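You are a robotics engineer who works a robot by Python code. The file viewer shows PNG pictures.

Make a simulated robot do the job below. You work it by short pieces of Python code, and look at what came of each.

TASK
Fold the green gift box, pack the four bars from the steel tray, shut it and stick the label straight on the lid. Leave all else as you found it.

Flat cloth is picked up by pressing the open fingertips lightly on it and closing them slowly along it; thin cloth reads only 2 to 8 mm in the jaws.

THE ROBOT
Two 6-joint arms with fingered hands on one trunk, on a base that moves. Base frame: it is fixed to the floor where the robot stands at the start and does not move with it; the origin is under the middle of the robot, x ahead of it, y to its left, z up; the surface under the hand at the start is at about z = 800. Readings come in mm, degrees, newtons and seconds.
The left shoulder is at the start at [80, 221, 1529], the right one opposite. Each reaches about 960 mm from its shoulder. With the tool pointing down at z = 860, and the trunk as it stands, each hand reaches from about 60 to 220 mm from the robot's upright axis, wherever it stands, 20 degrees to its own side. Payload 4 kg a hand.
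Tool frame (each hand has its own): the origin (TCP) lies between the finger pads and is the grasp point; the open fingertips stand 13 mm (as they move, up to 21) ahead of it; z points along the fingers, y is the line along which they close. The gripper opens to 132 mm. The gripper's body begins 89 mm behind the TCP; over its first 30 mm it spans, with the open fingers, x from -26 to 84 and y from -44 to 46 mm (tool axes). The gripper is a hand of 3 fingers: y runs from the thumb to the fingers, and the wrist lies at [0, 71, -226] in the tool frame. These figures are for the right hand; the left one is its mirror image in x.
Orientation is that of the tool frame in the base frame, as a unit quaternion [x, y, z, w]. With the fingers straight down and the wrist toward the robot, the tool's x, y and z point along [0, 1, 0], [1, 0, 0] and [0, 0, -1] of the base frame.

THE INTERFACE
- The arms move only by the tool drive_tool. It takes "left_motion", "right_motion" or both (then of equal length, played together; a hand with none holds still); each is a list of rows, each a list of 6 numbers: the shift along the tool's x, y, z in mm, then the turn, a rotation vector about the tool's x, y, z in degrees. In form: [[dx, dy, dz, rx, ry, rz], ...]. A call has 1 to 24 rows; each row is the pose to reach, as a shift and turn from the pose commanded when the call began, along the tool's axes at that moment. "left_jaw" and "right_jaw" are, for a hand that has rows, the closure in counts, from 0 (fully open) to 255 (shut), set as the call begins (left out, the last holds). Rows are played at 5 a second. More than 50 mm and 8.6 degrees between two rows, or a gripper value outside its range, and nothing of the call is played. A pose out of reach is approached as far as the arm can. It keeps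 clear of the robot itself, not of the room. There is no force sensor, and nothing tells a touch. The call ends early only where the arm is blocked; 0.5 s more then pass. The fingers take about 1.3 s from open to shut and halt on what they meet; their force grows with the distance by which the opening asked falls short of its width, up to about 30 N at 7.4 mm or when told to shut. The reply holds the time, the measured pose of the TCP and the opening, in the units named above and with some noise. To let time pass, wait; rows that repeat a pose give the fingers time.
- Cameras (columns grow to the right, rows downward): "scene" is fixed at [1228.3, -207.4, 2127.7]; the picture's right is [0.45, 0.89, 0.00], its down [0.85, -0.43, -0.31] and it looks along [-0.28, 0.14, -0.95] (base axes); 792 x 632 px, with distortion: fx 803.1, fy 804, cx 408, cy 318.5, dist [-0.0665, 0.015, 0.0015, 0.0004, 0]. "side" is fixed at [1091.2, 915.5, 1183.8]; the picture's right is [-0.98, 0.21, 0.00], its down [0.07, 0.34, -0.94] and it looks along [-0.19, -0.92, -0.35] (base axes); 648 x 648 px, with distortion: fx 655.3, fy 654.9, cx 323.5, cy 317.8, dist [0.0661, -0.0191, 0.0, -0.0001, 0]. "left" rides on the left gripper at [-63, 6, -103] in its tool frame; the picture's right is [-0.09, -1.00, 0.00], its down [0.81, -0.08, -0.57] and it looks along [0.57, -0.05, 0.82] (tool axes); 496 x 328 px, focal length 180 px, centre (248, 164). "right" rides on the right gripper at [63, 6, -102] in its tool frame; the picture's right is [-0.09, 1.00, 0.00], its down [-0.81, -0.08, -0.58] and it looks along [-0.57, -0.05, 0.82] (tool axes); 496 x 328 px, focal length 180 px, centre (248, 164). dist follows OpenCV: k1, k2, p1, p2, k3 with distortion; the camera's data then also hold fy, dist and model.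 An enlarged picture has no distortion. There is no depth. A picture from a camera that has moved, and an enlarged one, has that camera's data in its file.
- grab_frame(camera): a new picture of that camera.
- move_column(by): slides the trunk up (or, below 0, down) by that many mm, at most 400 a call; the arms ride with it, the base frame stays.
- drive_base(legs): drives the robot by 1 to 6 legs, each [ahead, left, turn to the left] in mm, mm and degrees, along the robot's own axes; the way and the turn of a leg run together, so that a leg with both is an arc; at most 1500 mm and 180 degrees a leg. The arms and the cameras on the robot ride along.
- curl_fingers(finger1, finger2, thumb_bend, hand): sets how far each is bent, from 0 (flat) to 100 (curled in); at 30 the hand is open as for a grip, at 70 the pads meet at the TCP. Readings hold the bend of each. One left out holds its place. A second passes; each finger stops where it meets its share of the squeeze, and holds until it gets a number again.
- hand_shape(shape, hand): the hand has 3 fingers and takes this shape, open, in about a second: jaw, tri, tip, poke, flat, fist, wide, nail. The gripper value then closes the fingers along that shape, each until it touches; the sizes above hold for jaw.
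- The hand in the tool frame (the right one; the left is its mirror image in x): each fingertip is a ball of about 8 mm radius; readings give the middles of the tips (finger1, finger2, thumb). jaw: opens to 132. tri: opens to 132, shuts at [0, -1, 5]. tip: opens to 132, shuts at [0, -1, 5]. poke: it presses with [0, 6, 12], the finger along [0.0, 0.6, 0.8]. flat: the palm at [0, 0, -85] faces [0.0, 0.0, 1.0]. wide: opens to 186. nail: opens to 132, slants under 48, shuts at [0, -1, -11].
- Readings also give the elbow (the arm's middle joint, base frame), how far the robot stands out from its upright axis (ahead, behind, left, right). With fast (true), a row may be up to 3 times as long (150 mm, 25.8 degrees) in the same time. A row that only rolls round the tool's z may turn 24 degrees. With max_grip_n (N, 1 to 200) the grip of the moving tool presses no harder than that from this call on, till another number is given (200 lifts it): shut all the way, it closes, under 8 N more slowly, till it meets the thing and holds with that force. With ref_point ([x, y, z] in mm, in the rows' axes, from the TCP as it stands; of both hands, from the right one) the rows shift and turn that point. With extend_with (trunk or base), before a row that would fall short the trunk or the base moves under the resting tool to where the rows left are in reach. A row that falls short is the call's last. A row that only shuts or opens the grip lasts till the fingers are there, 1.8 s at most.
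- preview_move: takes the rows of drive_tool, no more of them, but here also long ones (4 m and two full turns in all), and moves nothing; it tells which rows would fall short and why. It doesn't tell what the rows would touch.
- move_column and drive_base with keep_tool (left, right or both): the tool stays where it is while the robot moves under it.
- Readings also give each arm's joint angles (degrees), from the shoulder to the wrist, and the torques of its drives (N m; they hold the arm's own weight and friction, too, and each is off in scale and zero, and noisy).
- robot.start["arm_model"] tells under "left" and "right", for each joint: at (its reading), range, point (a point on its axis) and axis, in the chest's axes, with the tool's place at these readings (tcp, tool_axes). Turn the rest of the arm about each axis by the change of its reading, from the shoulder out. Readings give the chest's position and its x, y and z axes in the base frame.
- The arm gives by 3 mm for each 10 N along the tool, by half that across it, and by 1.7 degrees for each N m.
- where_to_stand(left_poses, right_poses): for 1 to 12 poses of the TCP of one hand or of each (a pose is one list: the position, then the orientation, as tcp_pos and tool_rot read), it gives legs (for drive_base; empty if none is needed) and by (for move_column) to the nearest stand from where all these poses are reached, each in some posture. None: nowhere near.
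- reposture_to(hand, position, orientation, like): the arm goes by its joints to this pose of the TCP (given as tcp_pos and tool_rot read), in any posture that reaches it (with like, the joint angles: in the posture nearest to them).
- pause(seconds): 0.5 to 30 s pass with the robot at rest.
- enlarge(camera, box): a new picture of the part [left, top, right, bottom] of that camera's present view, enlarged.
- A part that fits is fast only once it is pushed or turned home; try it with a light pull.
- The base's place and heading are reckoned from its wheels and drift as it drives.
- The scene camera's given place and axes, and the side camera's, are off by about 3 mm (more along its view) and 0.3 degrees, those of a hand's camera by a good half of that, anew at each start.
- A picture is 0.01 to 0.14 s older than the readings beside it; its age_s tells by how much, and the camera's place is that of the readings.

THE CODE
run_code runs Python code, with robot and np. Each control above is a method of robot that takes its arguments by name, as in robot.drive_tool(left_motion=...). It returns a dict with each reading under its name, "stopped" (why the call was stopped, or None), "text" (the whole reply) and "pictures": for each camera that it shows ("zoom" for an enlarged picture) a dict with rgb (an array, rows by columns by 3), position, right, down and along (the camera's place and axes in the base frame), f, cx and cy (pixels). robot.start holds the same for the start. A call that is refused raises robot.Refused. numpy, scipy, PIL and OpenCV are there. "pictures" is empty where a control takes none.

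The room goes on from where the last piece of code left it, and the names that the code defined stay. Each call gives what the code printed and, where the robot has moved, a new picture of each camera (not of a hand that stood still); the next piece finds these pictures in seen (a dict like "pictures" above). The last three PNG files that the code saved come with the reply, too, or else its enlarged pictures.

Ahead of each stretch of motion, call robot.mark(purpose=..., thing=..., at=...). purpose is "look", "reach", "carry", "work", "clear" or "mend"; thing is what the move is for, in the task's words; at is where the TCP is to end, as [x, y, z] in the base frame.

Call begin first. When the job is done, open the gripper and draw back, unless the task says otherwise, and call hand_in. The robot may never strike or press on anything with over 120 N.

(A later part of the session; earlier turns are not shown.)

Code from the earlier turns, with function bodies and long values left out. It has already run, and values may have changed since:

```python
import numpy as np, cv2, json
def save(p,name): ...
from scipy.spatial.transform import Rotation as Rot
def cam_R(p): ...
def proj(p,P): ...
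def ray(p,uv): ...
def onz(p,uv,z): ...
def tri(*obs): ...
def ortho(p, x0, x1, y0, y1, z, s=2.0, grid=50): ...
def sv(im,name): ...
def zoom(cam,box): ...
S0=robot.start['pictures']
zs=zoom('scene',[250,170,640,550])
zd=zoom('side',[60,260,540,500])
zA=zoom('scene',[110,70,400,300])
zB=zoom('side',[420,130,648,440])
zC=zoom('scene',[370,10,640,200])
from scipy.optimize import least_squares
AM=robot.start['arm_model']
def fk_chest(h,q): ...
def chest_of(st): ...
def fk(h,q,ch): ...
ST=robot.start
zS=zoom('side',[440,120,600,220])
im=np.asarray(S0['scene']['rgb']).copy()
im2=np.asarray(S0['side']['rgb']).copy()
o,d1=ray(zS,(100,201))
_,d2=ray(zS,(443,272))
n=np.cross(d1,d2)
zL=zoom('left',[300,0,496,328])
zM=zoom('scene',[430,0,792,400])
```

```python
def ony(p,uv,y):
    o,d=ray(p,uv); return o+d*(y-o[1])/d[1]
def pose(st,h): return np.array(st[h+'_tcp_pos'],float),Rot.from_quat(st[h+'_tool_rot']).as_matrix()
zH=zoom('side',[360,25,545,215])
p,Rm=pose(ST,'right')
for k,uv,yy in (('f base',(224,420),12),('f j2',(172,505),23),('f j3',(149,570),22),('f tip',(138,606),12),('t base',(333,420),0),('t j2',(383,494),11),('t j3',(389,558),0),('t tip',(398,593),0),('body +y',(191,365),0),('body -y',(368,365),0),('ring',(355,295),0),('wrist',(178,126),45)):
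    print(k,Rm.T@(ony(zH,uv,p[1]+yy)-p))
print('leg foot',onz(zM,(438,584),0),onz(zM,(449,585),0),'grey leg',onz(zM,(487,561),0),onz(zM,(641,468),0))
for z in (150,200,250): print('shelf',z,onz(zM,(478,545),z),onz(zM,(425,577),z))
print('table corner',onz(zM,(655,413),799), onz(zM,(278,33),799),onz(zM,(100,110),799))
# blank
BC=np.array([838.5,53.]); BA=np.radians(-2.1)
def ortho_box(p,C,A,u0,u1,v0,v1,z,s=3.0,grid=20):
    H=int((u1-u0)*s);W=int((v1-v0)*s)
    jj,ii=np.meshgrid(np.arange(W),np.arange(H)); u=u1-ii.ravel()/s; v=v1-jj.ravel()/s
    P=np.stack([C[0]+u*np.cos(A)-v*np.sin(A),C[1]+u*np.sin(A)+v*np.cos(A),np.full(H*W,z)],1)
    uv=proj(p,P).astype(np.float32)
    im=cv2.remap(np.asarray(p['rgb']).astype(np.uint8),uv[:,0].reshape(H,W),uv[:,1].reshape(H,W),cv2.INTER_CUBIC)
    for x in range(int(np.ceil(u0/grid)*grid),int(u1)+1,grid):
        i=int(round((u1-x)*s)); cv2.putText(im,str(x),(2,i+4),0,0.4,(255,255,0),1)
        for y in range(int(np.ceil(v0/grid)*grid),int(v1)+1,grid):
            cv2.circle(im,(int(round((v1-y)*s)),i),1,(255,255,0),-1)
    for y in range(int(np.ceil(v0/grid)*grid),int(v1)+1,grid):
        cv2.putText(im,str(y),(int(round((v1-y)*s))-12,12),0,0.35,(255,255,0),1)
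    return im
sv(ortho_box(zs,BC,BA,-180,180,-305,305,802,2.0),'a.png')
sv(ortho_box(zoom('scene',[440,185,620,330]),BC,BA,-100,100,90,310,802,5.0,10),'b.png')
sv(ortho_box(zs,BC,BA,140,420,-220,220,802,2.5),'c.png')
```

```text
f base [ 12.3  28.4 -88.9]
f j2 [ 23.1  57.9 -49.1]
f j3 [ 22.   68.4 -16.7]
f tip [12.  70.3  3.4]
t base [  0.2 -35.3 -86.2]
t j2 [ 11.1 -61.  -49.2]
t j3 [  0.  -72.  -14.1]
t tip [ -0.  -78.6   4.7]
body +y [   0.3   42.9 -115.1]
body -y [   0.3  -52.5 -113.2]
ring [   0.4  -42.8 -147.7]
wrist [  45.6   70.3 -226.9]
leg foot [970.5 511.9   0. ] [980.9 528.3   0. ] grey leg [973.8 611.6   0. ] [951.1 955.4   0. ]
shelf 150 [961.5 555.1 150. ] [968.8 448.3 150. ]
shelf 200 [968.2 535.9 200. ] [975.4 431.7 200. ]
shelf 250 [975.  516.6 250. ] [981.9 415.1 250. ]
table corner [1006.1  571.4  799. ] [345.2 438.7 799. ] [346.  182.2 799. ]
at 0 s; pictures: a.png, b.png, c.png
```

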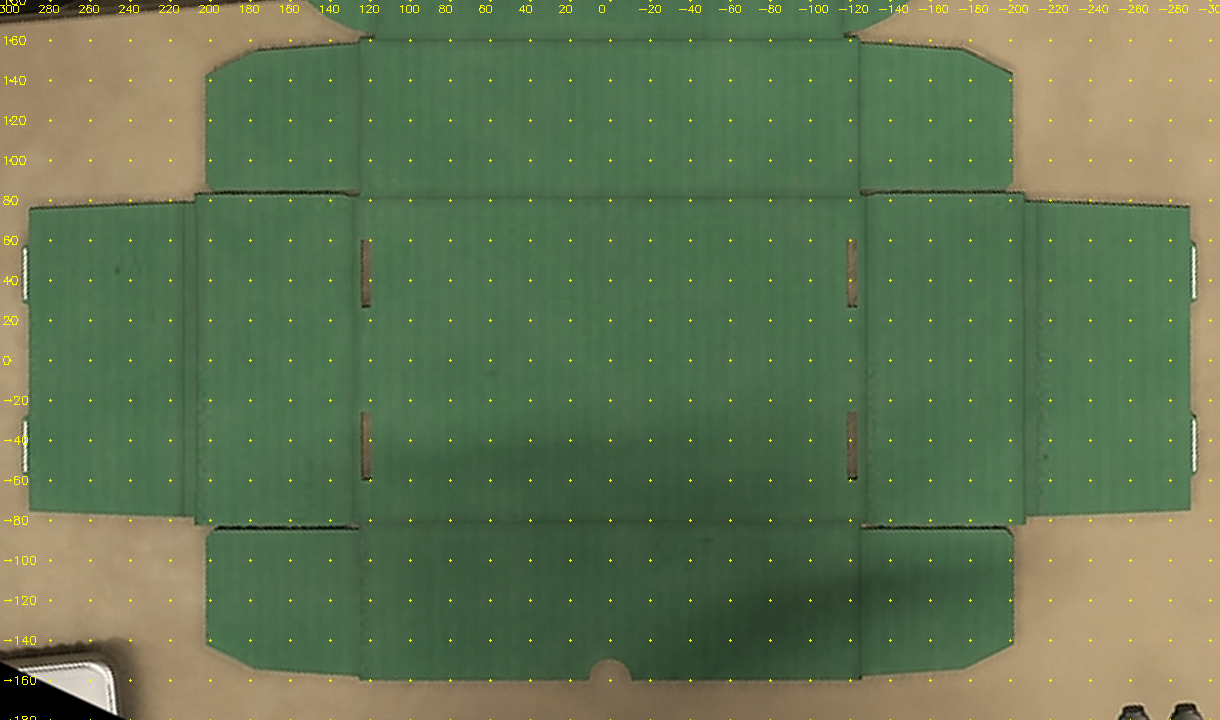

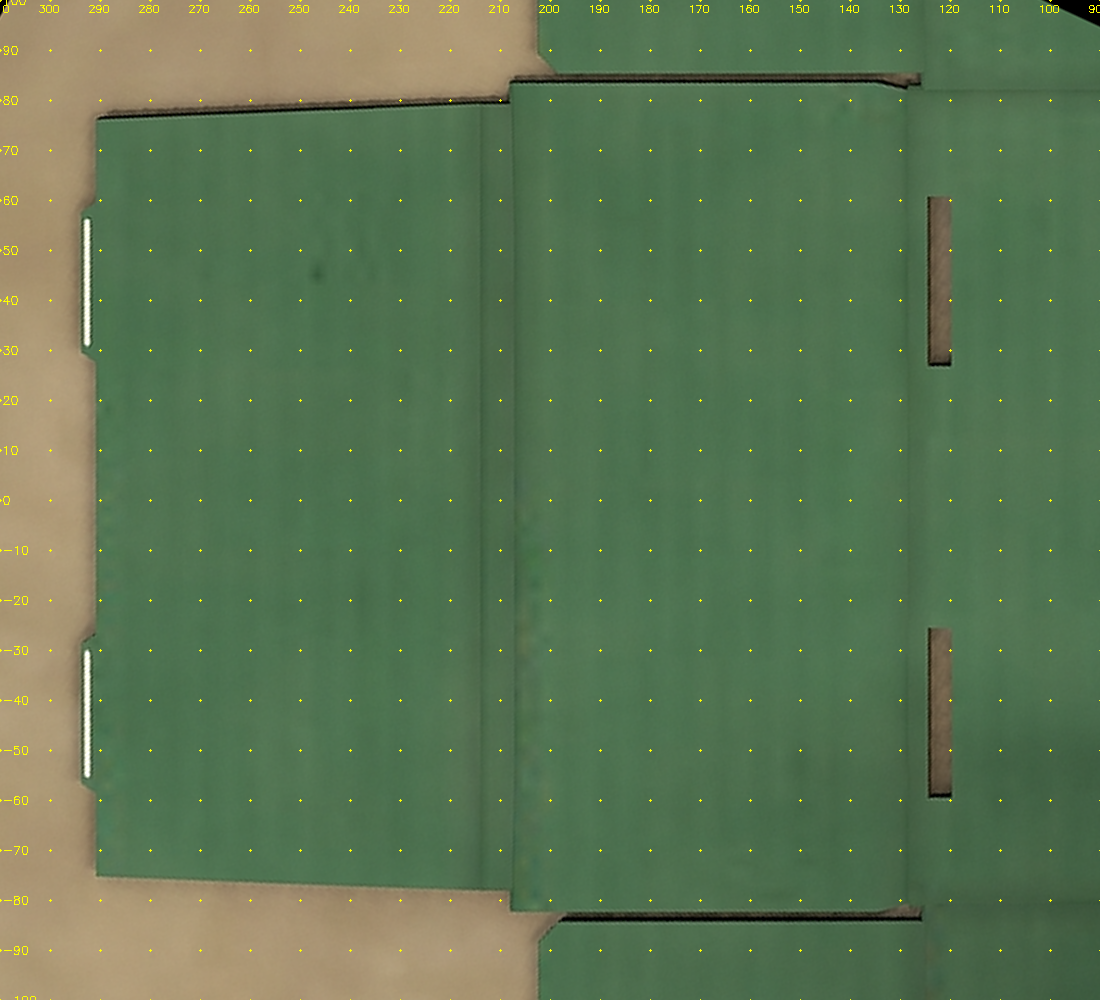

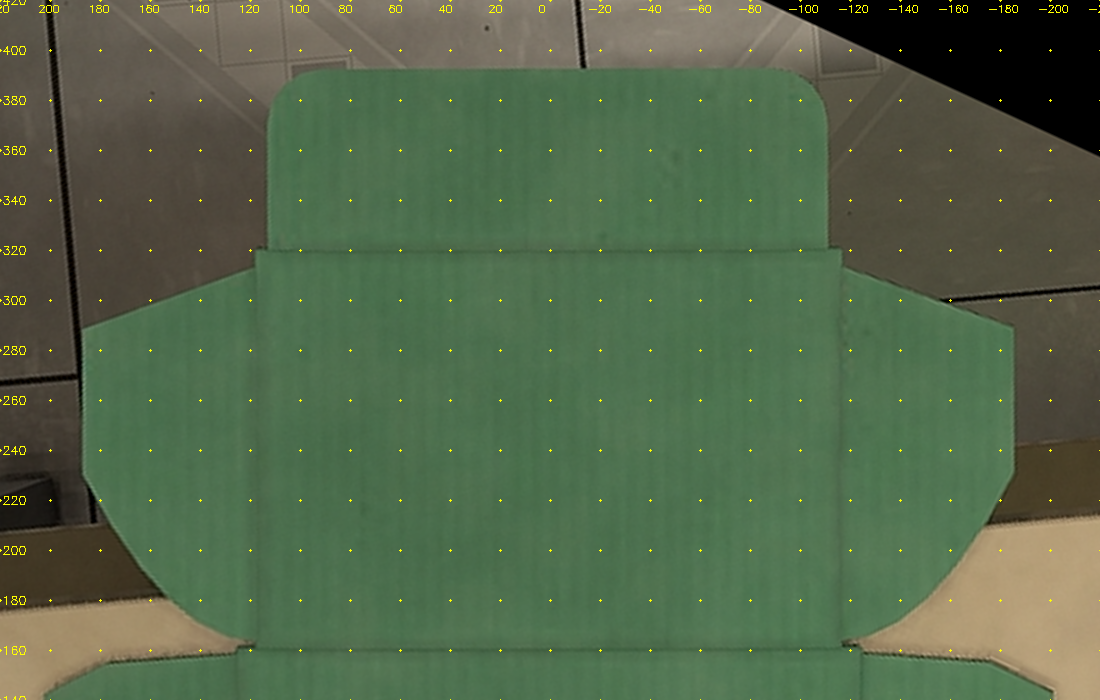

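```python
X,Y,Z=np.eye(3)
def unit(v): v=np.asarray(v,float); return v/np.linalg.norm(v)
def rv(axis,deg): return Rot.from_rotvec(unit(axis)*np.radians(deg)).as_matrix()
def hd(deg): return np.array([np.cos(np.radians(deg)),np.sin(np.radians(deg)),0.])
def ori(yaw,tilt=0,lean=0,leandir=0):
    # y_tool heads to 'yaw'; tilt: tips swing toward +y_tool; lean: tips swing toward heading leandir
    y=hd(yaw); z=-Z; x=np.cross(y,z); R0=np.stack([x,y,z],1)
    R0=rv(np.cross(z,y),tilt)@R0
    return rv(np.cross(-Z,hd(leandir)),lean)@R0
def ik(h,p,Rm,ch,q0=None):
    rng=np.array(AM[h]['range']); idx=[0,1,3,4,5,6]
    def f(x):
        q=np.zeros(7); q[idx]=x; pp,RR,_=fk(h,q,ch)
        return np.r_[pp+np.array([4,0.5,-4])-p,200*Rot.from_matrix(RR@Rm.T).as_rotvec()]
    seeds=[np.array(q0,float)[idx]] if q0 is not None else [np.array([0,55,40,a,b,c]) for a in (-60,0,60) for b in (-60,) for c in (-120,0,120)]
    best=None
    for s in seeds:
        s=np.clip(s,rng[idx,0]+.01,rng[idx,1]-.01)
        if s[2]<16: s[2]=20
        r=least_squares(f,s,bounds=(rng[idx,0],rng[idx,1]),max_nfev=60)
        if best is None or r.cost<best.cost-1e-3: best=r
        if best.cost<0.01: break
    q=np.zeros(7); q[idx]=best.x
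    return q,float(np.sqrt(2*best.cost))
def hand_spheres(h,p,Rm):
    sx=1 if h=='right' else -1
    L=[((0,-3,-118),48),((0,-35,-148),22),((0,28,-172),38),((0,50,-200),36),((sx*65,6,-105),22)]
    return [(p+Rm@np.array(c,float),r) for c,r in L]
def arm_spheres(h,q,ch):
    p,Rm,pts=fk(h,q,ch); S=hand_spheres(h,p,Rm); w=pts[5]; e=pts[3]; s=pts[1]
    S.append((w,60))
    for t,r in ((.2,45),(.3,40),(.4,34),(.5,34),(.6,34),(.7,42),(.8,45),(.9,50),(1,58)): S.append((w+(e-w)*t,r))
    for t in (.2,.4,.6): S.append((e+(s-e)*t,55))
    return S
def d_stand(P):
    a=np.array([410,0,800.]); b=np.array([554,0,1065.]); Q=np.array([P[0],0,P[2]])
    t=np.clip(np.dot(Q-a,b-a)/np.dot(b-a,b-a),0,1); d=np.linalg.norm(Q-a-t*(b-a))
    dy=max(P[1]-77,-345-P[1],0); return np.hypot(d,dy)
def d_box(P,lo,hi): return np.linalg.norm(np.maximum(np.maximum(np.array(lo)-P,P-np.array(hi)),0))
def clear(S):
    c={'stand':min(d_stand(c)-r for c,r in S),
       'disp':min(d_box(c,(410,140,800),(578,258,872))-r for c,r in S),
       'table':min(d_box(c,(335,-1200,700),(1030,1200,825 if c[0]<700 else 800))-r for c,r in S),
       'basket':min(d_box(c,(700,630,800),(1010,1000,915))-r for c,r in S)}
    return {k:int(v) for k,v in c.items()}
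def mkch(x,y,z): return np.array([x+6.4,y,z]),chest_of(ST)[1]
def test(name,h,tip,Rm,ch,off=(0,1.2,5.6)):
    p=np.array(tip,float)-Rm@np.array(off,float); q,e=ik(h,p,Rm,ch); S=arm_spheres(h,q,ch)
    print(f'{name:16s}{h[0]} err {e:5.1f} q',np.round(q[[0,1,3,4,5,6]]).astype(int),'wrist',np.round(S[5][0]).astype(int),clear(S)); return S
print('basket rim',tri((zM,(640,330)),(S0['side'],(640,612))))
for cz in (1300,1230,1160):
    ch=mkch(60,360,cz); print('chest',cz)
    test('drag start L','left',(850,150,811),ori(60,0,30,-25),ch)
    test('drag end L','left',(868,347,811),ori(60,0,30,-25),ch)
    test('drag start R','right',(850,150,811),ori(90,0,20,0),ch)
    test('front scoop R','right',(685,205,811),ori(0,22),ch)
    test('front over R','right',(815,205,865),ori(0,35),ch)
    test('back ear L','left',(915,465,811),ori(-60,35),ch)
    test('back ear pinch','left',(930,370,855),ori(-90,0,30,0),ch)
    test('left scoop L','left',(790,555,811),ori(-90,25),ch)
    test('left top L','left',(790,370,960),ori(-90,25),ch)
    test('right scoop R','right',(790,125,811),ori(90,25),ch)
```

```text
basket rim (array([872.3, 617.6, 844. ]), [50.8, 50.8])
chest 1300
drag start L    l err  36.0 q [-28  61  12  50 -52  52] wrist [ 729  274 1020] {'stand': 199, 'disp': 136, 'table': 79, 'basket': 308}
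drag end L      l err   0.8 q [-11  61  12  49 -69  43] wrist [ 792  456 1018] {'stand': 347, 'disp': 207, 'table': 73, 'basket': 142}
drag start R    r err   0.0 q [ -7  44  48 -43 -81 -73] wrist [ 767  219 1032] {'stand': 70, 'disp': 127, 'table': 74, 'basket': 367}
front scoop R   r err  45.3 q [  -7   18   90    2 -115    9] wrist [ 625  202 1025] {'stand': 72, 'disp': 0, 'table': 21, 'basket': 343}
front over R    r err   0.0 q [  -6   38   70    1 -113    6] wrist [ 735  205 1098] {'stand': 67, 'disp': 99, 'table': 119, 'basket': 341}
back ear L      l err  40.6 q [ -4  64  12  -5 -71 -52] wrist [ 814  529 1048] {'stand': 433, 'disp': 285, 'table': 70, 'basket': 42}
back ear pinch  l err  32.7 q [-22  65  12 130  69 138] wrist [ 771  326 1061] {'stand': 270, 'disp': 218, 'table': 100, 'basket': 196}
left scoop L    l err   0.0 q [  1  48  45 -15 -92 -91] wrist [ 786  589 1054] {'stand': 459, 'disp': 326, 'table': 77, 'basket': -26}
left top L      l err   0.0 q [ -15   57   53  -16 -112  -80] wrist [ 786  404 1203] {'stand': 352, 'disp': 264, 'table': 226, 'basket': 211}
right scoop R   r err   0.0 q [  4  48  44 -15 -91 -95] wrist [ 786   90 1054] {'stand': -9, 'disp': 138, 'table': 77, 'basket': 497}
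chest 1230
drag start L    l err  16.7 q [-27  67  12  46 -58  58] wrist [ 753  266 1017] {'stand': 213, 'disp': 152, 'table': 74, 'basket': 304}
drag end L      l err   0.0 q [ -11   53   41 -135   83 -121] wrist [ 793  456 1018] {'stand': 347, 'disp': 208, 'table': 73, 'basket': 142}
drag start R    r err   0.0 q [ -7  45  59 -42 -90 -80] wrist [ 767  219 1032] {'stand': 63, 'disp': 59, 'table': 74, 'basket': 367}
front scoop R   r err  78.7 q [  -8   15  101    3 -115    9] wrist [595 199 999] {'stand': 69, 'disp': -22, 'table': -2, 'basket': 345}
front over R    r err  27.3 q [  -6   39   77    0 -115    7] wrist [ 725  204 1077] {'stand': 60, 'disp': 32, 'table': 78, 'basket': 338}
back ear L      l err  25.4 q [ -4  69  12  -5 -79 -54] wrist [ 835  530 1045] {'stand': 426, 'disp': 295, 'table': 66, 'basket': 41}
back ear pinch  l err  18.1 q [-22  70  12 131  75 133] wrist [ 788  314 1059] {'stand': 268, 'disp': 219, 'table': 98, 'basket': 203}
left scoop L    l err   0.0 q [   1   48   56  -15 -103  -94] wrist [ 786  589 1054] {'stand': 454, 'disp': 296, 'table': 77, 'basket': -26}
left top L      l err  16.9 q [ -15   65   47  -16 -115  -83] wrist [ 804  402 1198] {'stand': 349, 'disp': 269, 'table': 221, 'basket': 210}
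right scoop R   r err   0.0 q [   4   49   55  -15 -102  -98] wrist [ 786   90 1054] {'stand': -8, 'disp': 82, 'table': 77, 'basket': 497}
chest 1160
drag start L    l err   3.6 q [-27  73  12  44 -65  64] wrist [ 770  261 1018] {'stand': 222, 'disp': 160, 'table': 73, 'basket': 291}
drag end L      l err   0.0 q [ -11   54   51 -135   91 -114] wrist [ 793  456 1018] {'stand': 347, 'disp': 208, 'table': 73, 'basket': 138}
drag start R    r err   0.0 q [ -7  47  65 -42 -97 -87] wrist [ 767  219 1032] {'stand': 49, 'disp': 4, 'table': 51, 'basket': 367}
front scoop R   r err 109.6 q [  -8   14  111    3 -115   10] wrist [568 196 972] {'stand': 67, 'disp': -23, 'table': -29, 'basket': 348}
front over R    r err  58.4 q [  -6   39   84    0 -115    7] wrist [ 710  204 1051] {'stand': 46, 'disp': -35, 'table': 10, 'basket': 336}
back ear L      l err  15.3 q [ -4  75  12  -4 -87 -55] wrist [ 850  530 1044] {'stand': 422, 'disp': 302, 'table': 65, 'basket': 41}
back ear pinch  l err   8.7 q [-23  76  12 132  81 128] wrist [ 799  307 1058] {'stand': 268, 'disp': 213, 'table': 98, 'basket': 208}
left scoop L    l err   0.0 q [   1   51   62  -16 -112  -97] wrist [ 786  589 1054] {'stand': 450, 'disp': 279, 'table': 72, 'basket': -26}
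left top L      l err  29.4 q [ -15   80   27  -16 -115  -83] wrist [ 829  394 1201] {'stand': 349, 'disp': 281, 'table': 225, 'basket': 216}
right scoop R   r err   0.0 q [   4   52   61  -16 -111 -100] wrist [ 786   90 1054] {'stand': -13, 'disp': 30, 'table': 73, 'basket': 497}
at 0 s; pictures: none, as the robot has not moved
```

```python
def B(u,v,z,C=None,A=None):
    C=BC if C is None else C; A=BA if A is None else A
    return np.array([C[0]+u*np.cos(A)-v*np.sin(A),C[1]+u*np.sin(A)+v*np.cos(A),z])
BC=np.array([839.,53.5])
def gap(S1,S2): return int(min(np.linalg.norm(a-b)-r-s for a,r in S1 for b,s in S2))
o,d1=ray(S0['side'],(470,646)); _,d2=ray(S0['side'],(646,607)); n=np.cross(d1,d2)
for uv in ((607,178),(700,318)):
    oo,d=ray(zM,uv); t=np.dot(o-oo,n)/np.dot(d,n); print('basket rim',oo+t*d)
for cz in (1340,1300):
  for yr in (350,):
    ch=mkch(60,yr,cz); print('chest',cz,yr)
    for yaw,tl in ((150,-12),(135,-15),(160,-20)):
        SR=test('hold R','right',B(25,5,811),ori(yaw,tl),ch,off=(0,0,5))
        for yawL,tilt in ((-25,35),):
            g=[]
            for th in (0,45,90,125):
                tip=B(-81-79*np.cos(np.radians(th))-4,108,811+79*np.sin(np.radians(th)))
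                if yaw==150: SL=test(f'front {th}','left',tip,ori(yawL,tilt),ch)
                else:
                    Rm=ori(yawL,tilt); q,e=ik('left',tip-Rm@[0,1.2,5.6],Rm,ch); SL=arm_spheres('left',q,ch)
                g.append(gap(SL,SR))
            print('   gaps',g)
```

```text
basket rim [749.7 640.9 881. ]
basket rim [944.5 641.5 868.3]
chest 1340 350
hold R          r err   0.0 q [   1   42   44  -34  -43 -135] wrist [ 759  116 1026] {'stand': 9, 'disp': 151, 'table': 87, 'basket': 466}
front 0         l err   0.0 q [-39  36  57   1 -98  14] wrist [ 606  199 1044] {'stand': 74, 'disp': 3, 'table': 40, 'basket': 380}
front 45        l err   0.0 q [ -37   40   60    1 -105   12] wrist [ 630  198 1100] {'stand': 87, 'disp': 63, 'table': 96, 'basket': 381}
front 90        l err   0.0 q [-34  52  42   1 -99  10] wrist [ 685  196 1123] {'stand': 126, 'disp': 114, 'table': 119, 'basket': 383}
front 125       l err  11.9 q [-32  66  12   1 -80   7] wrist [ 716  204 1109] {'stand': 150, 'disp': 130, 'table': 130, 'basket': 386}
   gaps [-11, 0, -11, -6]
hold R          r err   0.0 q [  -2   46   35  -51  -50 -110] wrist [ 770  148 1019] {'stand': 26, 'disp': 156, 'table': 86, 'basket': 433}
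   gaps [-34, -22, -24, -25]
hold R          r err   0.0 q [   2   34   55  -29  -34 -146] wrist [ 724  107 1007] {'stand': 5, 'disp': 117, 'table': 83, 'basket': 471}
   gaps [-7, -1, -27, -35]
chest 1300 350
hold R          r err   0.0 q [   1   41   52  -30  -49 -141] wrist [ 759  116 1026] {'stand': 5, 'disp': 113, 'table': 87, 'basket': 466}
front 0         l err   0.0 q [ -39   36   64    1 -105   14] wrist [ 606  199 1044] {'stand': 74, 'disp': 3, 'table': 40, 'basket': 371}
front 45        l err   0.0 q [ -37   41   65    1 -111   13] wrist [ 630  198 1100] {'stand': 87, 'disp': 63, 'table': 96, 'basket': 370}
front 90        l err   0.0 q [ -34   52   49    1 -105   10] wrist [ 685  196 1123] {'stand': 126, 'disp': 114, 'table': 119, 'basket': 365}
front 125       l err   3.4 q [-32  69  12   1 -85   7] wrist [ 726  197 1109] {'stand': 154, 'disp': 136, 'table': 130, 'basket': 390}
   gaps [-11, 9, -19, -12]
hold R          r err   0.0 q [  -2   44   46  -46  -56 -119] wrist [ 770  148 1019] {'stand': 22, 'disp': 126, 'table': 86, 'basket': 433}
   gaps [-36, -15, -30, -32]
hold R          r err   0.0 q [   2   34   62  -24  -40 -152] wrist [ 724  107 1007] {'stand': 3, 'disp': 84, 'table': 83, 'basket': 471}
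   gaps [-3, -13, -32, -39]
at 0 s; pictures: none, as the robot has not moved
```

```python
def hand_spheres(h,p,Rm,poke=False):
    sx=1 if h=='right' else -1
    L=[((0,12,-115),34),((0,-20,-115),34),((0,-33,-146),22),((0,15,-155),33),((0,45,-195),36),((sx*65,6,-105),21),((0,40,-55),22),((0,-40,-55),16)]
    if poke: L+=[((0,52,-50),20)]
    return [(p+Rm@np.array(c,float),r) for c,r in L]
def arm_spheres(h,q,ch,poke=False):
    p,Rm,pts,Rs=fk_chest(h,q); c0,A=ch; off=np.array([4,.5,-4]); p=A@p+c0+off; Rm=A@Rm; pts=pts@A.T+c0+off*0.8
    S=hand_spheres(h,p,Rm,poke); w=pts[5]; e=pts[3]; s=pts[1]; ax=A@Rs[4]@np.array(AM[h]['axis'][5])
    S=[(w,45),(w+20*ax,46),(w-20*ax,46)]+S
    for t,r in ((.2,44),(.3,38),(.4,31),(.5,31),(.6,31),(.7,40),(.8,43),(.9,48),(1,56)): S.append((w+(e-w)*t,r))
    for t in (.2,.4,.6): S.append((e+(s-e)*t,55))
    return S
def clear(S):
    c={'stand':min(d_stand(c)-r for c,r in S),
       'disp':min(d_box(c,(410,140,800),(578,258,872))-r for c,r in S),
       'table':min(d_box(c,(335,-1200,700),(1030,1200,825 if c[0]<705 else 800))-r for c,r in S),
       'basket':min(d_box(c,(715,635,800),(1010,1000,882))-r for c,r in S)}
    return {k:int(v) for k,v in c.items()}
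def test(name,h,tip,Rm,ch,off=(0,1.2,5.6),other=None,quiet=False):
    p=np.array(tip,float)-Rm@np.array(off,float); q,e=ik(h,p,Rm,ch); S=arm_spheres(h,q,ch,poke=off[1]>1)
    if not quiet: print(f'{name:14s}{h[0]} err {e:5.1f} q',np.round(q[[0,1,3,4,5,6]]).astype(int),'wrist',np.round(S[0][0]).astype(int),clear(S),'' if other is None else gap(S,other))
    return S
for cz in (1310,1280):
    ch=mkch(55,355,cz); print('chest',cz)
    SR=test('hold R','right',B(12,38,811),ori(150,0),ch,off=(0,0,5))
    for th,yaw,tilt,lean in ((0,-35,35,0),(0,-30,35,8),(0,-20,33,12),(45,-25,38,15),(90,-25,38,22),(120,-25,38,25)):
        tip=B(-81-79*np.cos(np.radians(th))-4,112,811+79*np.sin(np.radians(th)))
        test(f'front {th}','left',tip,ori(yaw,tilt,lean,yaw-90),ch,other=SR)
```

```text
chest 1310
hold R        r err   0.0 q [   1   50   37  -23  -54 -143] wrist [ 790  126 1042] {'stand': 14, 'disp': 167, 'table': 49, 'basket': 467} 
front 0       l err   0.0 q [ -37   37   61    0 -103    2] wrist [ 616  215 1041] {'stand': 88, 'disp': 5, 'table': -3, 'basket': 387} 0
front 0       l err   0.0 q [ -35   36   62    9 -103    6] wrist [ 629  237 1039] {'stand': 112, 'disp': 6, 'table': -4, 'basket': 371} 19
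front 0       l err   0.0 q [ -34   36   62   14 -102   16] wrist [ 631  240 1038] {'stand': 116, 'disp': 5, 'table': -2, 'basket': 368} 22
front 45      l err   0.0 q [ -32   38   68   16 -105   11] wrist [ 647  260 1085] {'stand': 117, 'disp': 49, 'table': 47, 'basket': 363} 42
front 90      l err   0.0 q [ -27   48   52   22 -100    5] wrist [ 714  282 1099] {'stand': 156, 'disp': 110, 'table': 69, 'basket': 344} 13
front 120     l err   0.0 q [-25  61  23  25 -87  -3] wrist [ 758  290 1084] {'stand': 195, 'disp': 138, 'table': 83, 'basket': 334} 14
chest 1280
hold R        r err   0.0 q [   1   49   44  -22  -59 -145] wrist [ 790  126 1042] {'stand': 12, 'disp': 132, 'table': 49, 'basket': 467} 
front 0       l err   0.0 q [ -37   37   66    0 -108    2] wrist [ 616  215 1041] {'stand': 88, 'disp': 5, 'table': -3, 'basket': 381} -4
front 0       l err   0.0 q [ -35   37   66    9 -107    7] wrist [ 629  237 1039] {'stand': 112, 'disp': 6, 'table': -4, 'basket': 366} 16
front 0       l err   0.0 q [ -34   37   66   14 -106   17] wrist [ 631  240 1038] {'stand': 116, 'disp': 5, 'table': -2, 'basket': 364} 19
front 45      l err   0.0 q [ -32   39   71   16 -109   12] wrist [ 647  260 1085] {'stand': 117, 'disp': 49, 'table': 47, 'basket': 355} 35
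front 90      l err   0.0 q [ -27   48   55   23 -104    7] wrist [ 714  282 1099] {'stand': 156, 'disp': 110, 'table': 69, 'basket': 334} 7
front 120     l err   0.0 q [-25  58  33  25 -94   0] wrist [ 758  290 1084] {'stand': 195, 'disp': 138, 'table': 83, 'basket': 333} 10
at 0 s; pictures: none, as the robot has not moved
```

```python
from scipy.spatial.transform import Slerp
CMD={}; LAST=dict(ST); LOG=[]
def sync(*hs):
    for h in hs or ('left','right'): CMD[h]=pose(LAST,h)
def upd(r):
    global LAST
    LAST={**LAST,**{k:v for k,v in r.items() if k not in ('pictures',)}}
    if r.get('stopped'): print('STOPPED:',r['stopped'])
    return r
def tips(h,st=None):
    st=st or LAST; p,Rm=pose(st,h); return np.array(st[h+'_fingertips'])@Rm.T+p
def status(hs=('left','right')):
    ch=chest_of(LAST); S={}
    for h in hs:
        p,Rm=pose(LAST,h); S[h]=arm_spheres(h,LAST[h+'_joint angles'],ch,LAST[h+'_shape']=='poke')
        d=p-CMD[h][0] if h in CMD else 0; a=np.degrees(Rot.from_matrix(Rm@CMD[h][1].T).as_rotvec()) if h in CMD else 0
        print(h[0],'tcp',p,'off',d,a,'w',LAST[h+'_width'],'q',np.round(np.array(LAST[h+'_joint angles'])[[0,1,3,4,5,6]]).astype(int),clear(S[h]))
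        print('   tips',tips(h).round(1).tolist(),'bend',LAST[h+'_bend'],'tq',LAST[h+'_joint torques'])
    print('chest',LAST['chest position'],'t',LAST['clock'],'gap',gap(S['left'],S['right']) if len(S)==2 else '')
def interp(a,b,t,off=np.zeros(3)):
    Rm=Slerp([0,1],Rot.from_matrix([a[1],b[1]]))(t).as_matrix()
    return (a[0]+a[1]@off)*(1-t)+(b[0]+b[1]@off)*t-Rm@off,Rm
def nrows(a,b,step,ang):
    return max(1,int(np.ceil(max(np.linalg.norm(a[0]-b[0])/step,np.degrees(Rot.from_matrix(a[1].T@b[1]).magnitude())/ang)-1e-6)))
def expand(hs,ways,step=35,ang=7.5,off=None):
    # ways[h]: list of poses (same count for both hands); step may be a list per leg
    out={h:[] for h in hs}; cur={h:CMD[h] for h in hs}
    for i in range(len(ways[hs[0]])):
        st=step[i] if isinstance(step,(list,tuple)) else step
        n=max(nrows(cur[h],ways[h][i],st,ang) for h in hs)
        for h in hs:
            o=np.zeros(3) if not off or h not in off else np.array(off[h],float)
            out[h]+=[interp(cur[h],ways[h][i],(k+1)/n,o) for k in range(n)]; cur[h]=ways[h][i]
    return out
def torows(c,ps): return [np.r_[c[1].T@(p-c[0]),np.degrees(Rot.from_matrix(c[1].T@Rm).as_rotvec())].round(3).tolist() for p,Rm in ps]
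def check(rows,ch=None,verbose=True):
    ch=ch or chest_of(LAST); q={h:np.array(LAST[h+'_joint angles'],float) for h in ('left','right')}
    n=len(next(iter(rows.values()))); worst={}; S={h:arm_spheres(h,q[h],ch,LAST[h+'_shape']=='poke') for h in q}
    for i in range(n):
        line=f'{i:2d}'
        for h in rows:
            qq,e=ik(h,*rows[h][i],ch,q[h]); dq=np.abs(qq-q[h]).max(); q[h]=qq; S[h]=arm_spheres(h,qq,ch,LAST[h+'_shape']=='poke')
            line+=f' | {h[0]} e{e:4.1f} dq{dq:3.0f} {np.round(qq[[0,1,3,4,5,6]]).astype(int)} {list(clear(S[h]).values())}'
        if verbose: print(line,'gap',gap(S['left'],S['right']))
def preview(rows):
    r=robot.preview_move(**{h+'_motion':torows(CMD[h],rows[h][:24]) for h in rows}); print(r['text'])
def play(rows,**kw):
    n=len(next(iter(rows.values()))); r=None
    for s in range(0,n,24):
        a={h+'_motion':torows(CMD[h],rows[h][s:s+24]) for h in rows}
        r=upd(robot.drive_tool(**a,**(kw if s==0 else {}))); LOG.append(r)
        for h in rows: CMD[h]=rows[h][s:s+24][-1]
        if r.get('stopped') or 'short' in r['text'].lower():
            print(r['text']); break
    return r
def go(step=35,ang=7.5,off=None,dry=False,left=None,right=None,**kw):
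    ways={h:w for h,w in (('left',left),('right',right)) if w is not None}
    rows=expand(list(ways),ways,step,ang,off)
    if dry: check(rows); preview(rows); return rows
    return play(rows,**kw)
def at(tip,Rm,off): return np.array(tip,float)-Rm@np.array(off,float),Rm
robot.mark(purpose='reach',thing='green gift box',at=[705,147,971])
r=upd(robot.drive_base(legs=[[55,355,0]])); print(r['text']); sync(); status()
```

```text
clock: 3.0
left_tcp_pos: [709.4, 620.3, 989.4]
left_tool_rot: [0.705, 0.709, -0.004, -0.001]
left_width: 132.0
left_shape: jaw
left_bend: [30.0, 30.0, 30.0]
left_fingertips: [[-12.4, 74.6, 5.4], [11.7, 74.0, 4.5], [-0.3, -75.7, 3.9]]
left_joint angles: [3.6, 63.2, 0.0, 2.3, -2.3, -105.7, -3.4]
left_joint torques: [-0.79, 14.72, -4.03, 4.03, 0.16, -0.43, -0.28]
left_elbow: [483.9, 600.5, 1390.7]
right_tcp_pos: [700.8, 150.5, 971.0]
right_tool_rot: [0.706, 0.709, -0.001, -0.001]
right_width: 132.0
right_shape: jaw
right_bend: [30.0, 30.0, 30.0]
right_fingertips: [[11.9, 74.1, 5.4], [-11.4, 73.8, 4.7], [0.3, -74.3, 4.3]]
right_joint angles: [-1.1, 50.4, 0.0, 25.6, 0.7, -116.0, 1.1]
right_joint torques: [0.63, 30.6, 1.7, 3.59, -0.12, -0.75, 0.09]
right_elbow: [444.0, 142.7, 1320.8]
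trunk travel left (down, up): [-782.0, 58.0]
robot x, y, heading: [49.9, 358.3, 0.1]
stands out: [788.0, 290.0, 304.0, 292.0]
chest position: [56.3, 358.4, 1529.0]
chest axes: [[1.0, 0.0042, -0.0042], [-0.0042, 1.0, -0.0013], [0.0042, 0.0013, 1.0]]
l tcp [709.4 620.3 989.4] off [0. 0. 0.] [0. 0. 0.] w 132.0 q [   4   63    2   -2 -106   -3] {'stand': 485, 'disp': 375, 'table': 202, 'basket': 139}
   tips [[784.0, 608.3, 983.5], [783.3, 632.4, 984.3], [633.7, 619.6, 986.0]] bend [30.0, 30.0, 30.0] tq [-0.79, 14.72, -4.03, 4.03, 0.16, -0.43, -0.28]
r tcp [700.8 150.5 971. ] off [0. 0. 0.] [0. 0. 0.] w 132.0 q [  -1   50   26    1 -116    1] {'stand': 113, 'disp': 157, 'table': 184, 'basket': 439}
   tips [[774.8, 162.7, 965.4], [774.6, 139.4, 966.1], [626.5, 150.5, 966.9]] bend [30.0, 30.0, 30.0] tq [0.63, 30.6, 1.7, 3.59, -0.12, -0.75, 0.09]
chest [56.3, 358.4, 1529.0] t 3.0 gap 298
at 3 s; pictures: scene, right, left, side
```

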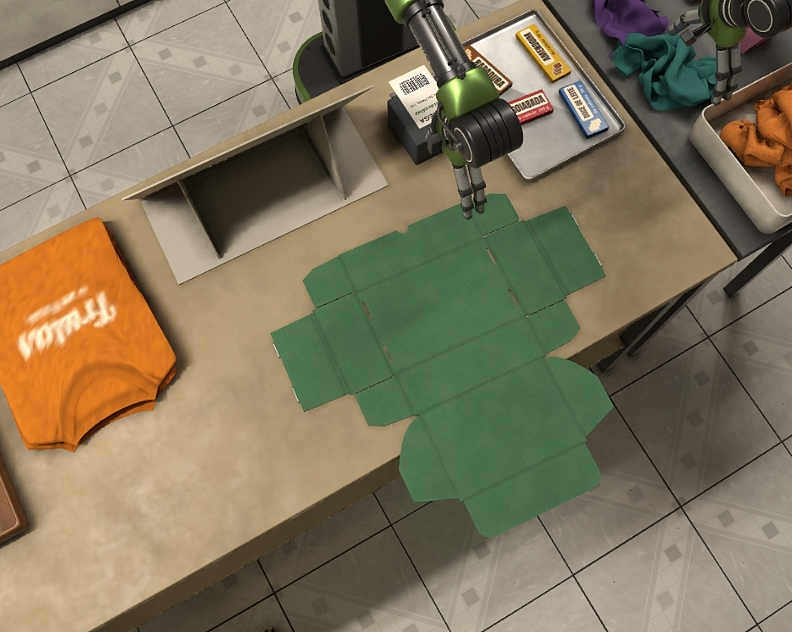

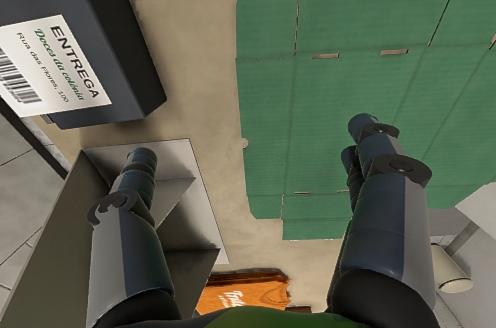

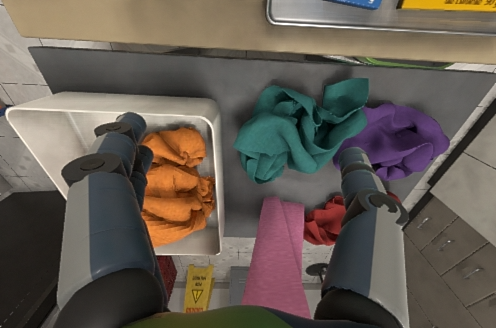

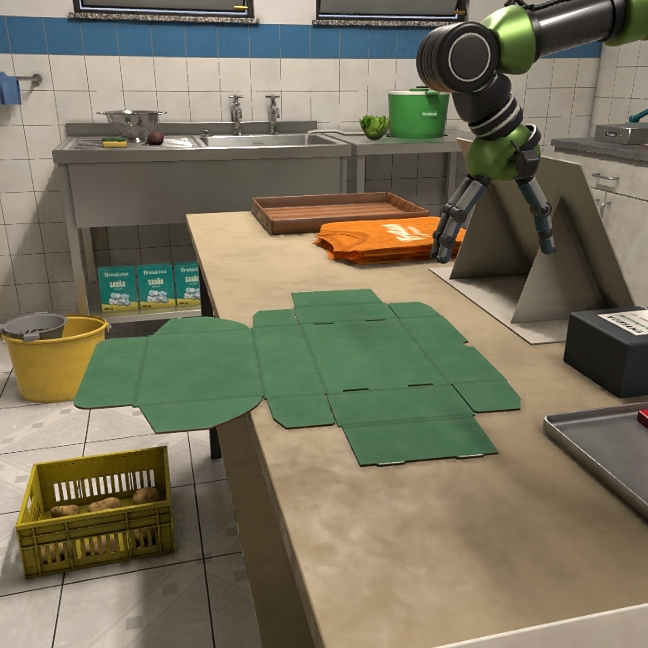

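```python
def mark_pts(p,P,r=None,col=(255,0,0),im=None):
    im=np.asarray(p['rgb']).astype(np.uint8).copy() if im is None else im
    for X_ in np.atleast_2d(P):
        uv=proj(p,X_)[0]; rr=2 if r is None else r*p['f']/np.dot(X_-p['position'],p['along'])
        cv2.circle(im,(int(round(uv[0]*8)),int(round(uv[1]*8))),int(rr*8),col,1,cv2.LINE_AA,3)
    return im
def zoom_at(cam,P,half,ref=None):
    ref=ref or S0[cam]; uv=proj(ref,P)[0]; H,W=np.asarray(ref['rgb']).shape[:2]; hw=half; hh=half*H/W
    l=int(np.clip(uv[0]-hw,0,W-2*hw)); t=int(np.clip(uv[1]-hh,0,H-2*hh))
    return zoom(cam,[l,t,int(l+2*hw),int(t+2*hh)])
T=tips('right')
a=zoom_at('scene',T[:2].mean(0),66); b=zoom_at('side',T.mean(0),75)
sv(np.hstack([mark_pts(a,T,8),mark_pts(b,T,8)[:632]]),'a.png')
zr=zoom('right',[225,20,440,245]); R1=seen['right']
sv(ortho_box(zr,BC,BA,-180,100,-150,150,802,3.5,10),'b.png')
zT=zoom('scene',[430,0,640,190]); 
sv(ortho(zT,360,720,280,560,817,3,20),'c.png')
```

```text
at 3 s; pictures: a.png, b.png, c.png
```

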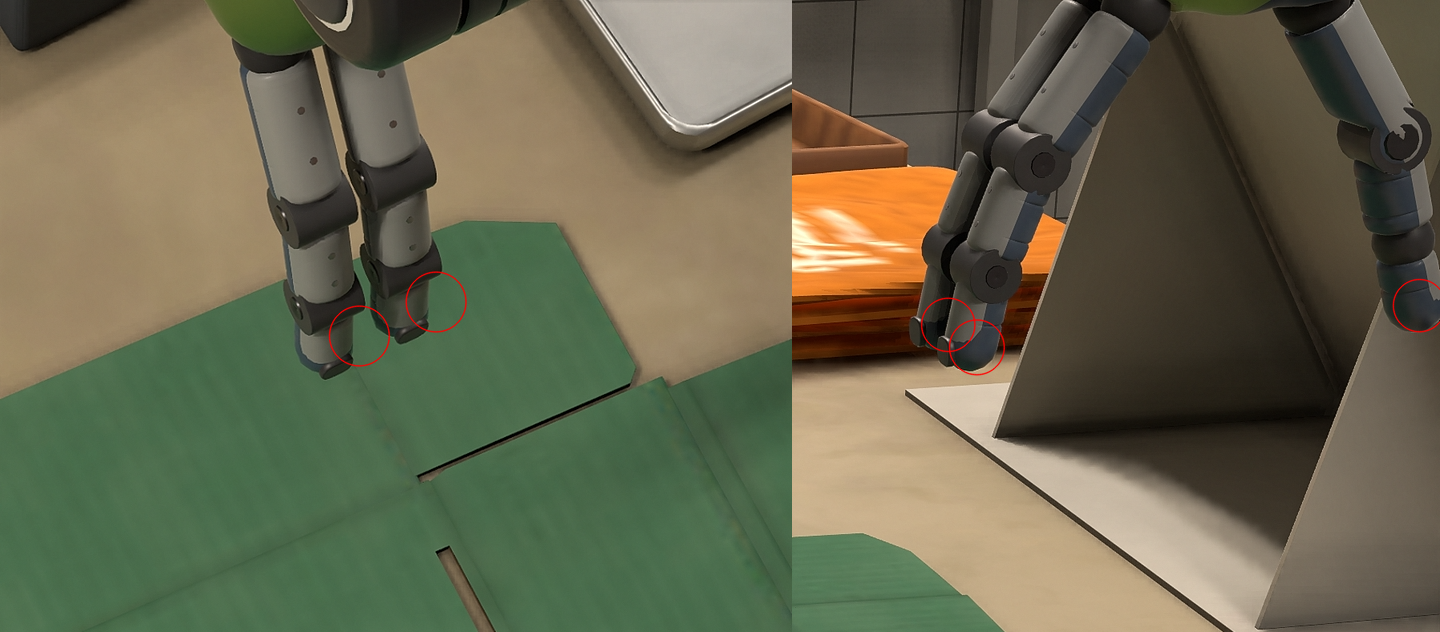

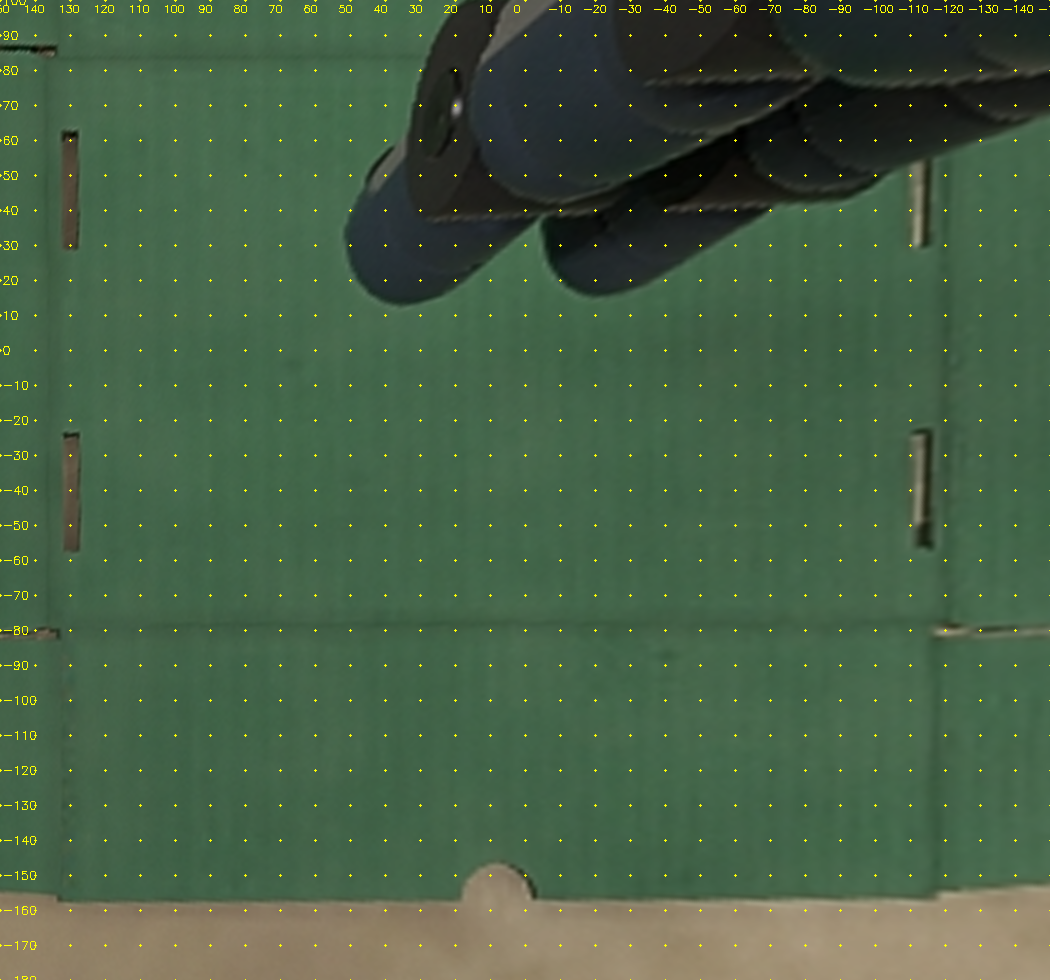

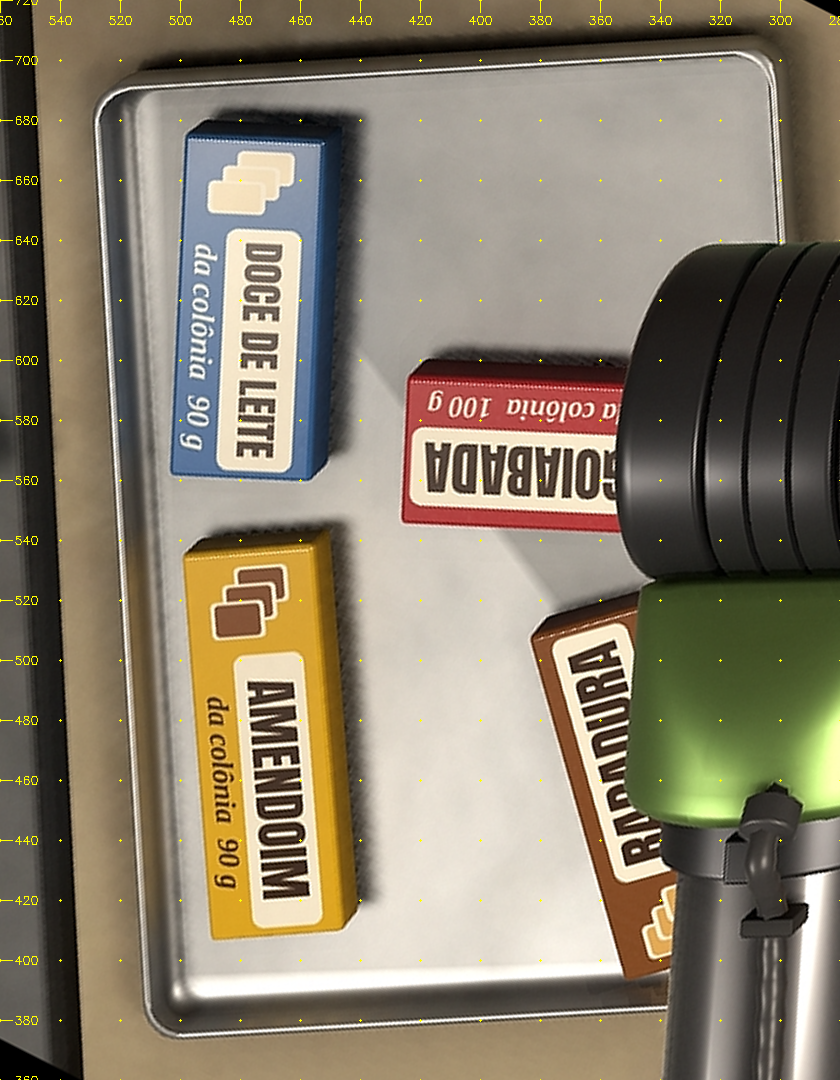

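```python
BC=np.array([841.7,61.7]); OFF=np.array([3,8.5,0.]); ZC=802.
_clear0=clear
def clear(S): return _clear0([(c-OFF,r) for c,r in S])
# refit fixed cameras into the robot's present frame, from blank corners and fingertips
feat={(76,290.3):((661,176),(404,442)),(-76,290.3):((596,60),(592,423)),(76,-290.3):((163,400),(311,205)),(-76,-290.3):((107,271),(420,200)),(289,186):((675,393),(128,396)),(320,116.5):((629,451),(97,358))}
CAL={}
def corr(p,x):
    q=dict(p); Rm=Rot.from_rotvec(np.radians(x[3:])).as_matrix()
    q['position']=np.asarray(p['position'])+x[:3]
    for k in ('right','down','along'): q[k]=Rm@np.asarray(p[k])
    return q
OBS={'scene':[],'side':[]}
for (u,v),(pa,pb) in feat.items():
    OBS['scene'].append((zs,pa,B(u,v,ZC),1.)); OBS['side'].append((zd,pb,B(u,v,ZC),1.))
OBS['scene']+=[(a,(400,308),T[0],.4),(a,(324,343),T[1],.4)]
OBS['side']+=[(b,(972-792,345),T[0],.5),(b,(1412-792,304),T[2],.5)]
def calib():
    for cam in OBS:
        def f(x): return np.r_[np.concatenate([w*(proj(corr(p,x),P)[0]-uv)*np.linalg.norm(P-p['position'])/p['f'] for p,uv,P,w in OBS[cam]]),(x[:3]-OFF*.7)/5,x[3:]/.35]
        r=least_squares(f,np.zeros(6)); CAL[cam]=r.x; print(cam,np.round(r.x,2).tolist(),r.fun[:-6])
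calib()
def zoom(cam,box):
    p=robot.enlarge(camera=cam,box=[int(x) for x in box])['pictures']['zoom']
    return corr(p,CAL[cam]) if cam in CAL else p
S0=dict(S0); S0['scene']=corr(robot.start['pictures']['scene'],CAL['scene']); S0['side']=corr(robot.start['pictures']['side'],CAL['side'])
PK=np.array([0,1.2,5.6]); JT=np.array([0,0,5.])
DZ=225
Rh=ori(150,0); Rs_=ori(-25,29,10,-115)
hovR=at(B(12,38,850+DZ),Rh,JT); hovL=at(B(-178,112,850+DZ),Rs_,PK)
midR=(np.array([800,110,1040.]),ori(75,12,0)); midL=(np.array([690,420,1075.]),ori(-12,22,5,-100))
rows=go(left=[midL,hovL],right=[midR,hovR],dry=True)
```

```text
scene [2.49, 8.23, 3.68, -0.04, -0.02, 0.0] [ 1.2  0.5 -1.5  0.2 -0.6  0.2 -0.1 -0.4 -0.1  0.7  0.7 -1.2  0.6  0.2  0.5  0.1]
side [-5.13, -1.64, 0.87, 0.13, 0.14, 0.18] [ 0.4 -1.   0.2  0.1  0.1  0.3 -0.5 -0.3 -0.3 -0.8  0.4  0.8 -0.5  0.6  0.2  0.7]
 0 | l e 8.7 dq 17 [   2   56   19   -1 -115   -3] [461, 360, 208, 150] | r e 0.0 dq  7 [  -1   53   22   -3 -114   -6] [111, 166, 190, 456] gap 287
 1 | l e17.5 dq  1 [   1   56   19    0 -115   -3] [446, 352, 212, 160] | r e 0.0 dq  7 [  -1   54   21   -7 -113  -13] [117, 176, 196, 464] gap 275
 2 | l e26.0 dq  2 [  -1   57   18    0 -115   -3] [432, 345, 217, 171] | r e 0.0 dq  7 [  -1   55   20  -11 -111  -20] [122, 187, 201, 474] gap 265
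 3 | l e34.1 dq  2 [  -3   58   18    1 -115   -2] [416, 338, 223, 185] | r e 0.0 dq  7 [  -1   56   21  -14 -109  -27] [129, 198, 207, 484] gap 255
 4 | l e41.9 dq  2 [  -4   58   18    2 -115   -2] [401, 332, 228, 199] | r e 0.0 dq  7 [  -1   56   22  -17 -107  -34] [138, 210, 237, 494] gap 246
 5 | l e49.3 dq  2 [  -6   59   18    3 -115   -2] [386, 323, 233, 215] | r e 0.0 dq  7 [  -1   56   23  -20 -105  -41] [148, 223, 242, 506] gap 234
 6 | l e56.3 dq  2 [  -7   59   18    3 -115   -1] [371, 313, 238, 231] | r e 0.0 dq  7 [  -1   56   24  -22 -103  -48] [160, 236, 248, 510] gap 218
 7 | l e62.9 dq  2 [  -9   59   19    4 -115   -1] [355, 304, 243, 246] | r e 0.0 dq  7 [   0   56   25  -24 -100  -55] [161, 250, 253, 514] gap 202
 8 | l e69.0 dq  2 [ -11   59   21    5 -115    0] [339, 296, 248, 261] | r e 0.0 dq  7 [  0  56  25 -26 -97 -61] [163, 264, 258, 519] gap 187
 9 | l e74.7 dq  4 [ -12   58   25    5 -115    1] [323, 286, 249, 276] | r e 0.0 dq  6 [  0  57  26 -27 -94 -68] [167, 278, 264, 524] gap 172
10 | l e49.7 dq 60 [ -14   25   84    7 -115    5] [287, 250, 232, 280] | r e 0.0 dq  6 [  1  57  26 -27 -91 -74] [173, 292, 269, 530] gap 223
11 | l e46.6 dq  2 [ -16   25   83    8 -115    6] [269, 239, 234, 297] | r e 0.0 dq  6 [  0  57  27 -29 -88 -80] [178, 298, 273, 531] gap 203
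12 | l e43.1 dq  2 [ -18   26   82    8 -115    7] [251, 229, 236, 315] | r e 0.0 dq  6 [  0  56  28 -30 -85 -86] [183, 304, 278, 531] gap 181
13 | l e39.3 dq  2 [ -20   27   81    9 -115    8] [234, 222, 239, 333] | r e 0.0 dq  6 [  0  56  30 -31 -83 -92] [190, 309, 283, 533] gap 161
14 | l e35.0 dq  2 [ -22   29   80   10 -115    9] [217, 216, 242, 351] | r e 0.0 dq  6 [  0  55  32 -32 -80 -98] [197, 312, 287, 535] gap 140
15 | l e30.4 dq  2 [ -24   30   78   10 -115    9] [200, 212, 245, 370] | r e 0.0 dq  6 [   0   54   34  -32  -77 -104] [205, 315, 292, 537] gap 120
16 | l e25.4 dq  2 [ -26   31   76   11 -115   10] [185, 210, 249, 388] | r e 0.0 dq  6 [   0   54   36  -31  -74 -110] [214, 318, 296, 540] gap 100
17 | l e19.9 dq  2 [ -28   33   74   11 -115   11] [170, 211, 252, 407] | r e 0.0 dq  6 [   0   53   38  -30  -71 -117] [221, 321, 301, 543] gap 80
18 | l e13.9 dq  2 [ -29   35   72   12 -115   11] [157, 213, 257, 426] | r e 0.0 dq  7 [   0   52   39  -29  -68 -123] [219, 324, 304, 546] gap 61
19 | l e 7.4 dq  2 [ -31   36   69   12 -115   11] [146, 217, 261, 445] | r e 0.0 dq  7 [   0   52   41  -27  -65 -130] [217, 327, 307, 550] gap 43
20 | l e 0.3 dq  2 [ -33   38   67   12 -115   12] [137, 221, 266, 463] | r e 0.0 dq  7 [   0   51   42  -25  -63 -138] [216, 331, 310, 555] gap 26
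21 | l e 0.0 dq  3 [ -34   40   64   12 -113   12] [126, 221, 266, 481] | r e 0.0 dq  8 [   1   51   43  -22  -60 -145] [215, 334, 313, 560] gap 11
left hand would fall short: row 1, 2, 3, 4, 5, 6, 7, 8, 9, 10, 11, 12, 13, 14, 15, 16, 17, 18, 19, 20, 21, 22 (row 1: joint 3 at its end (1 is at the shoulder); short by 17.0 mm and 2.0 degrees; the last pose is in reach with the trunk moved by 50.0 mm; with extend_with the robot looks for a place from which the rows are in reach)
left fingertips at the last pose, as now bent (base frame): [[717.0, 147.0, 1113.0], [727.0, 168.0, 1109.0], [599.0, 202.0, 1041.0]]
right fingertips at the last pose, as now bent (base frame): [[781.0, 125.0, 1078.0], [793.0, 146.0, 1078.0], [916.0, 61.0, 1079.0]]
at 3 s; pictures: scene, side
```

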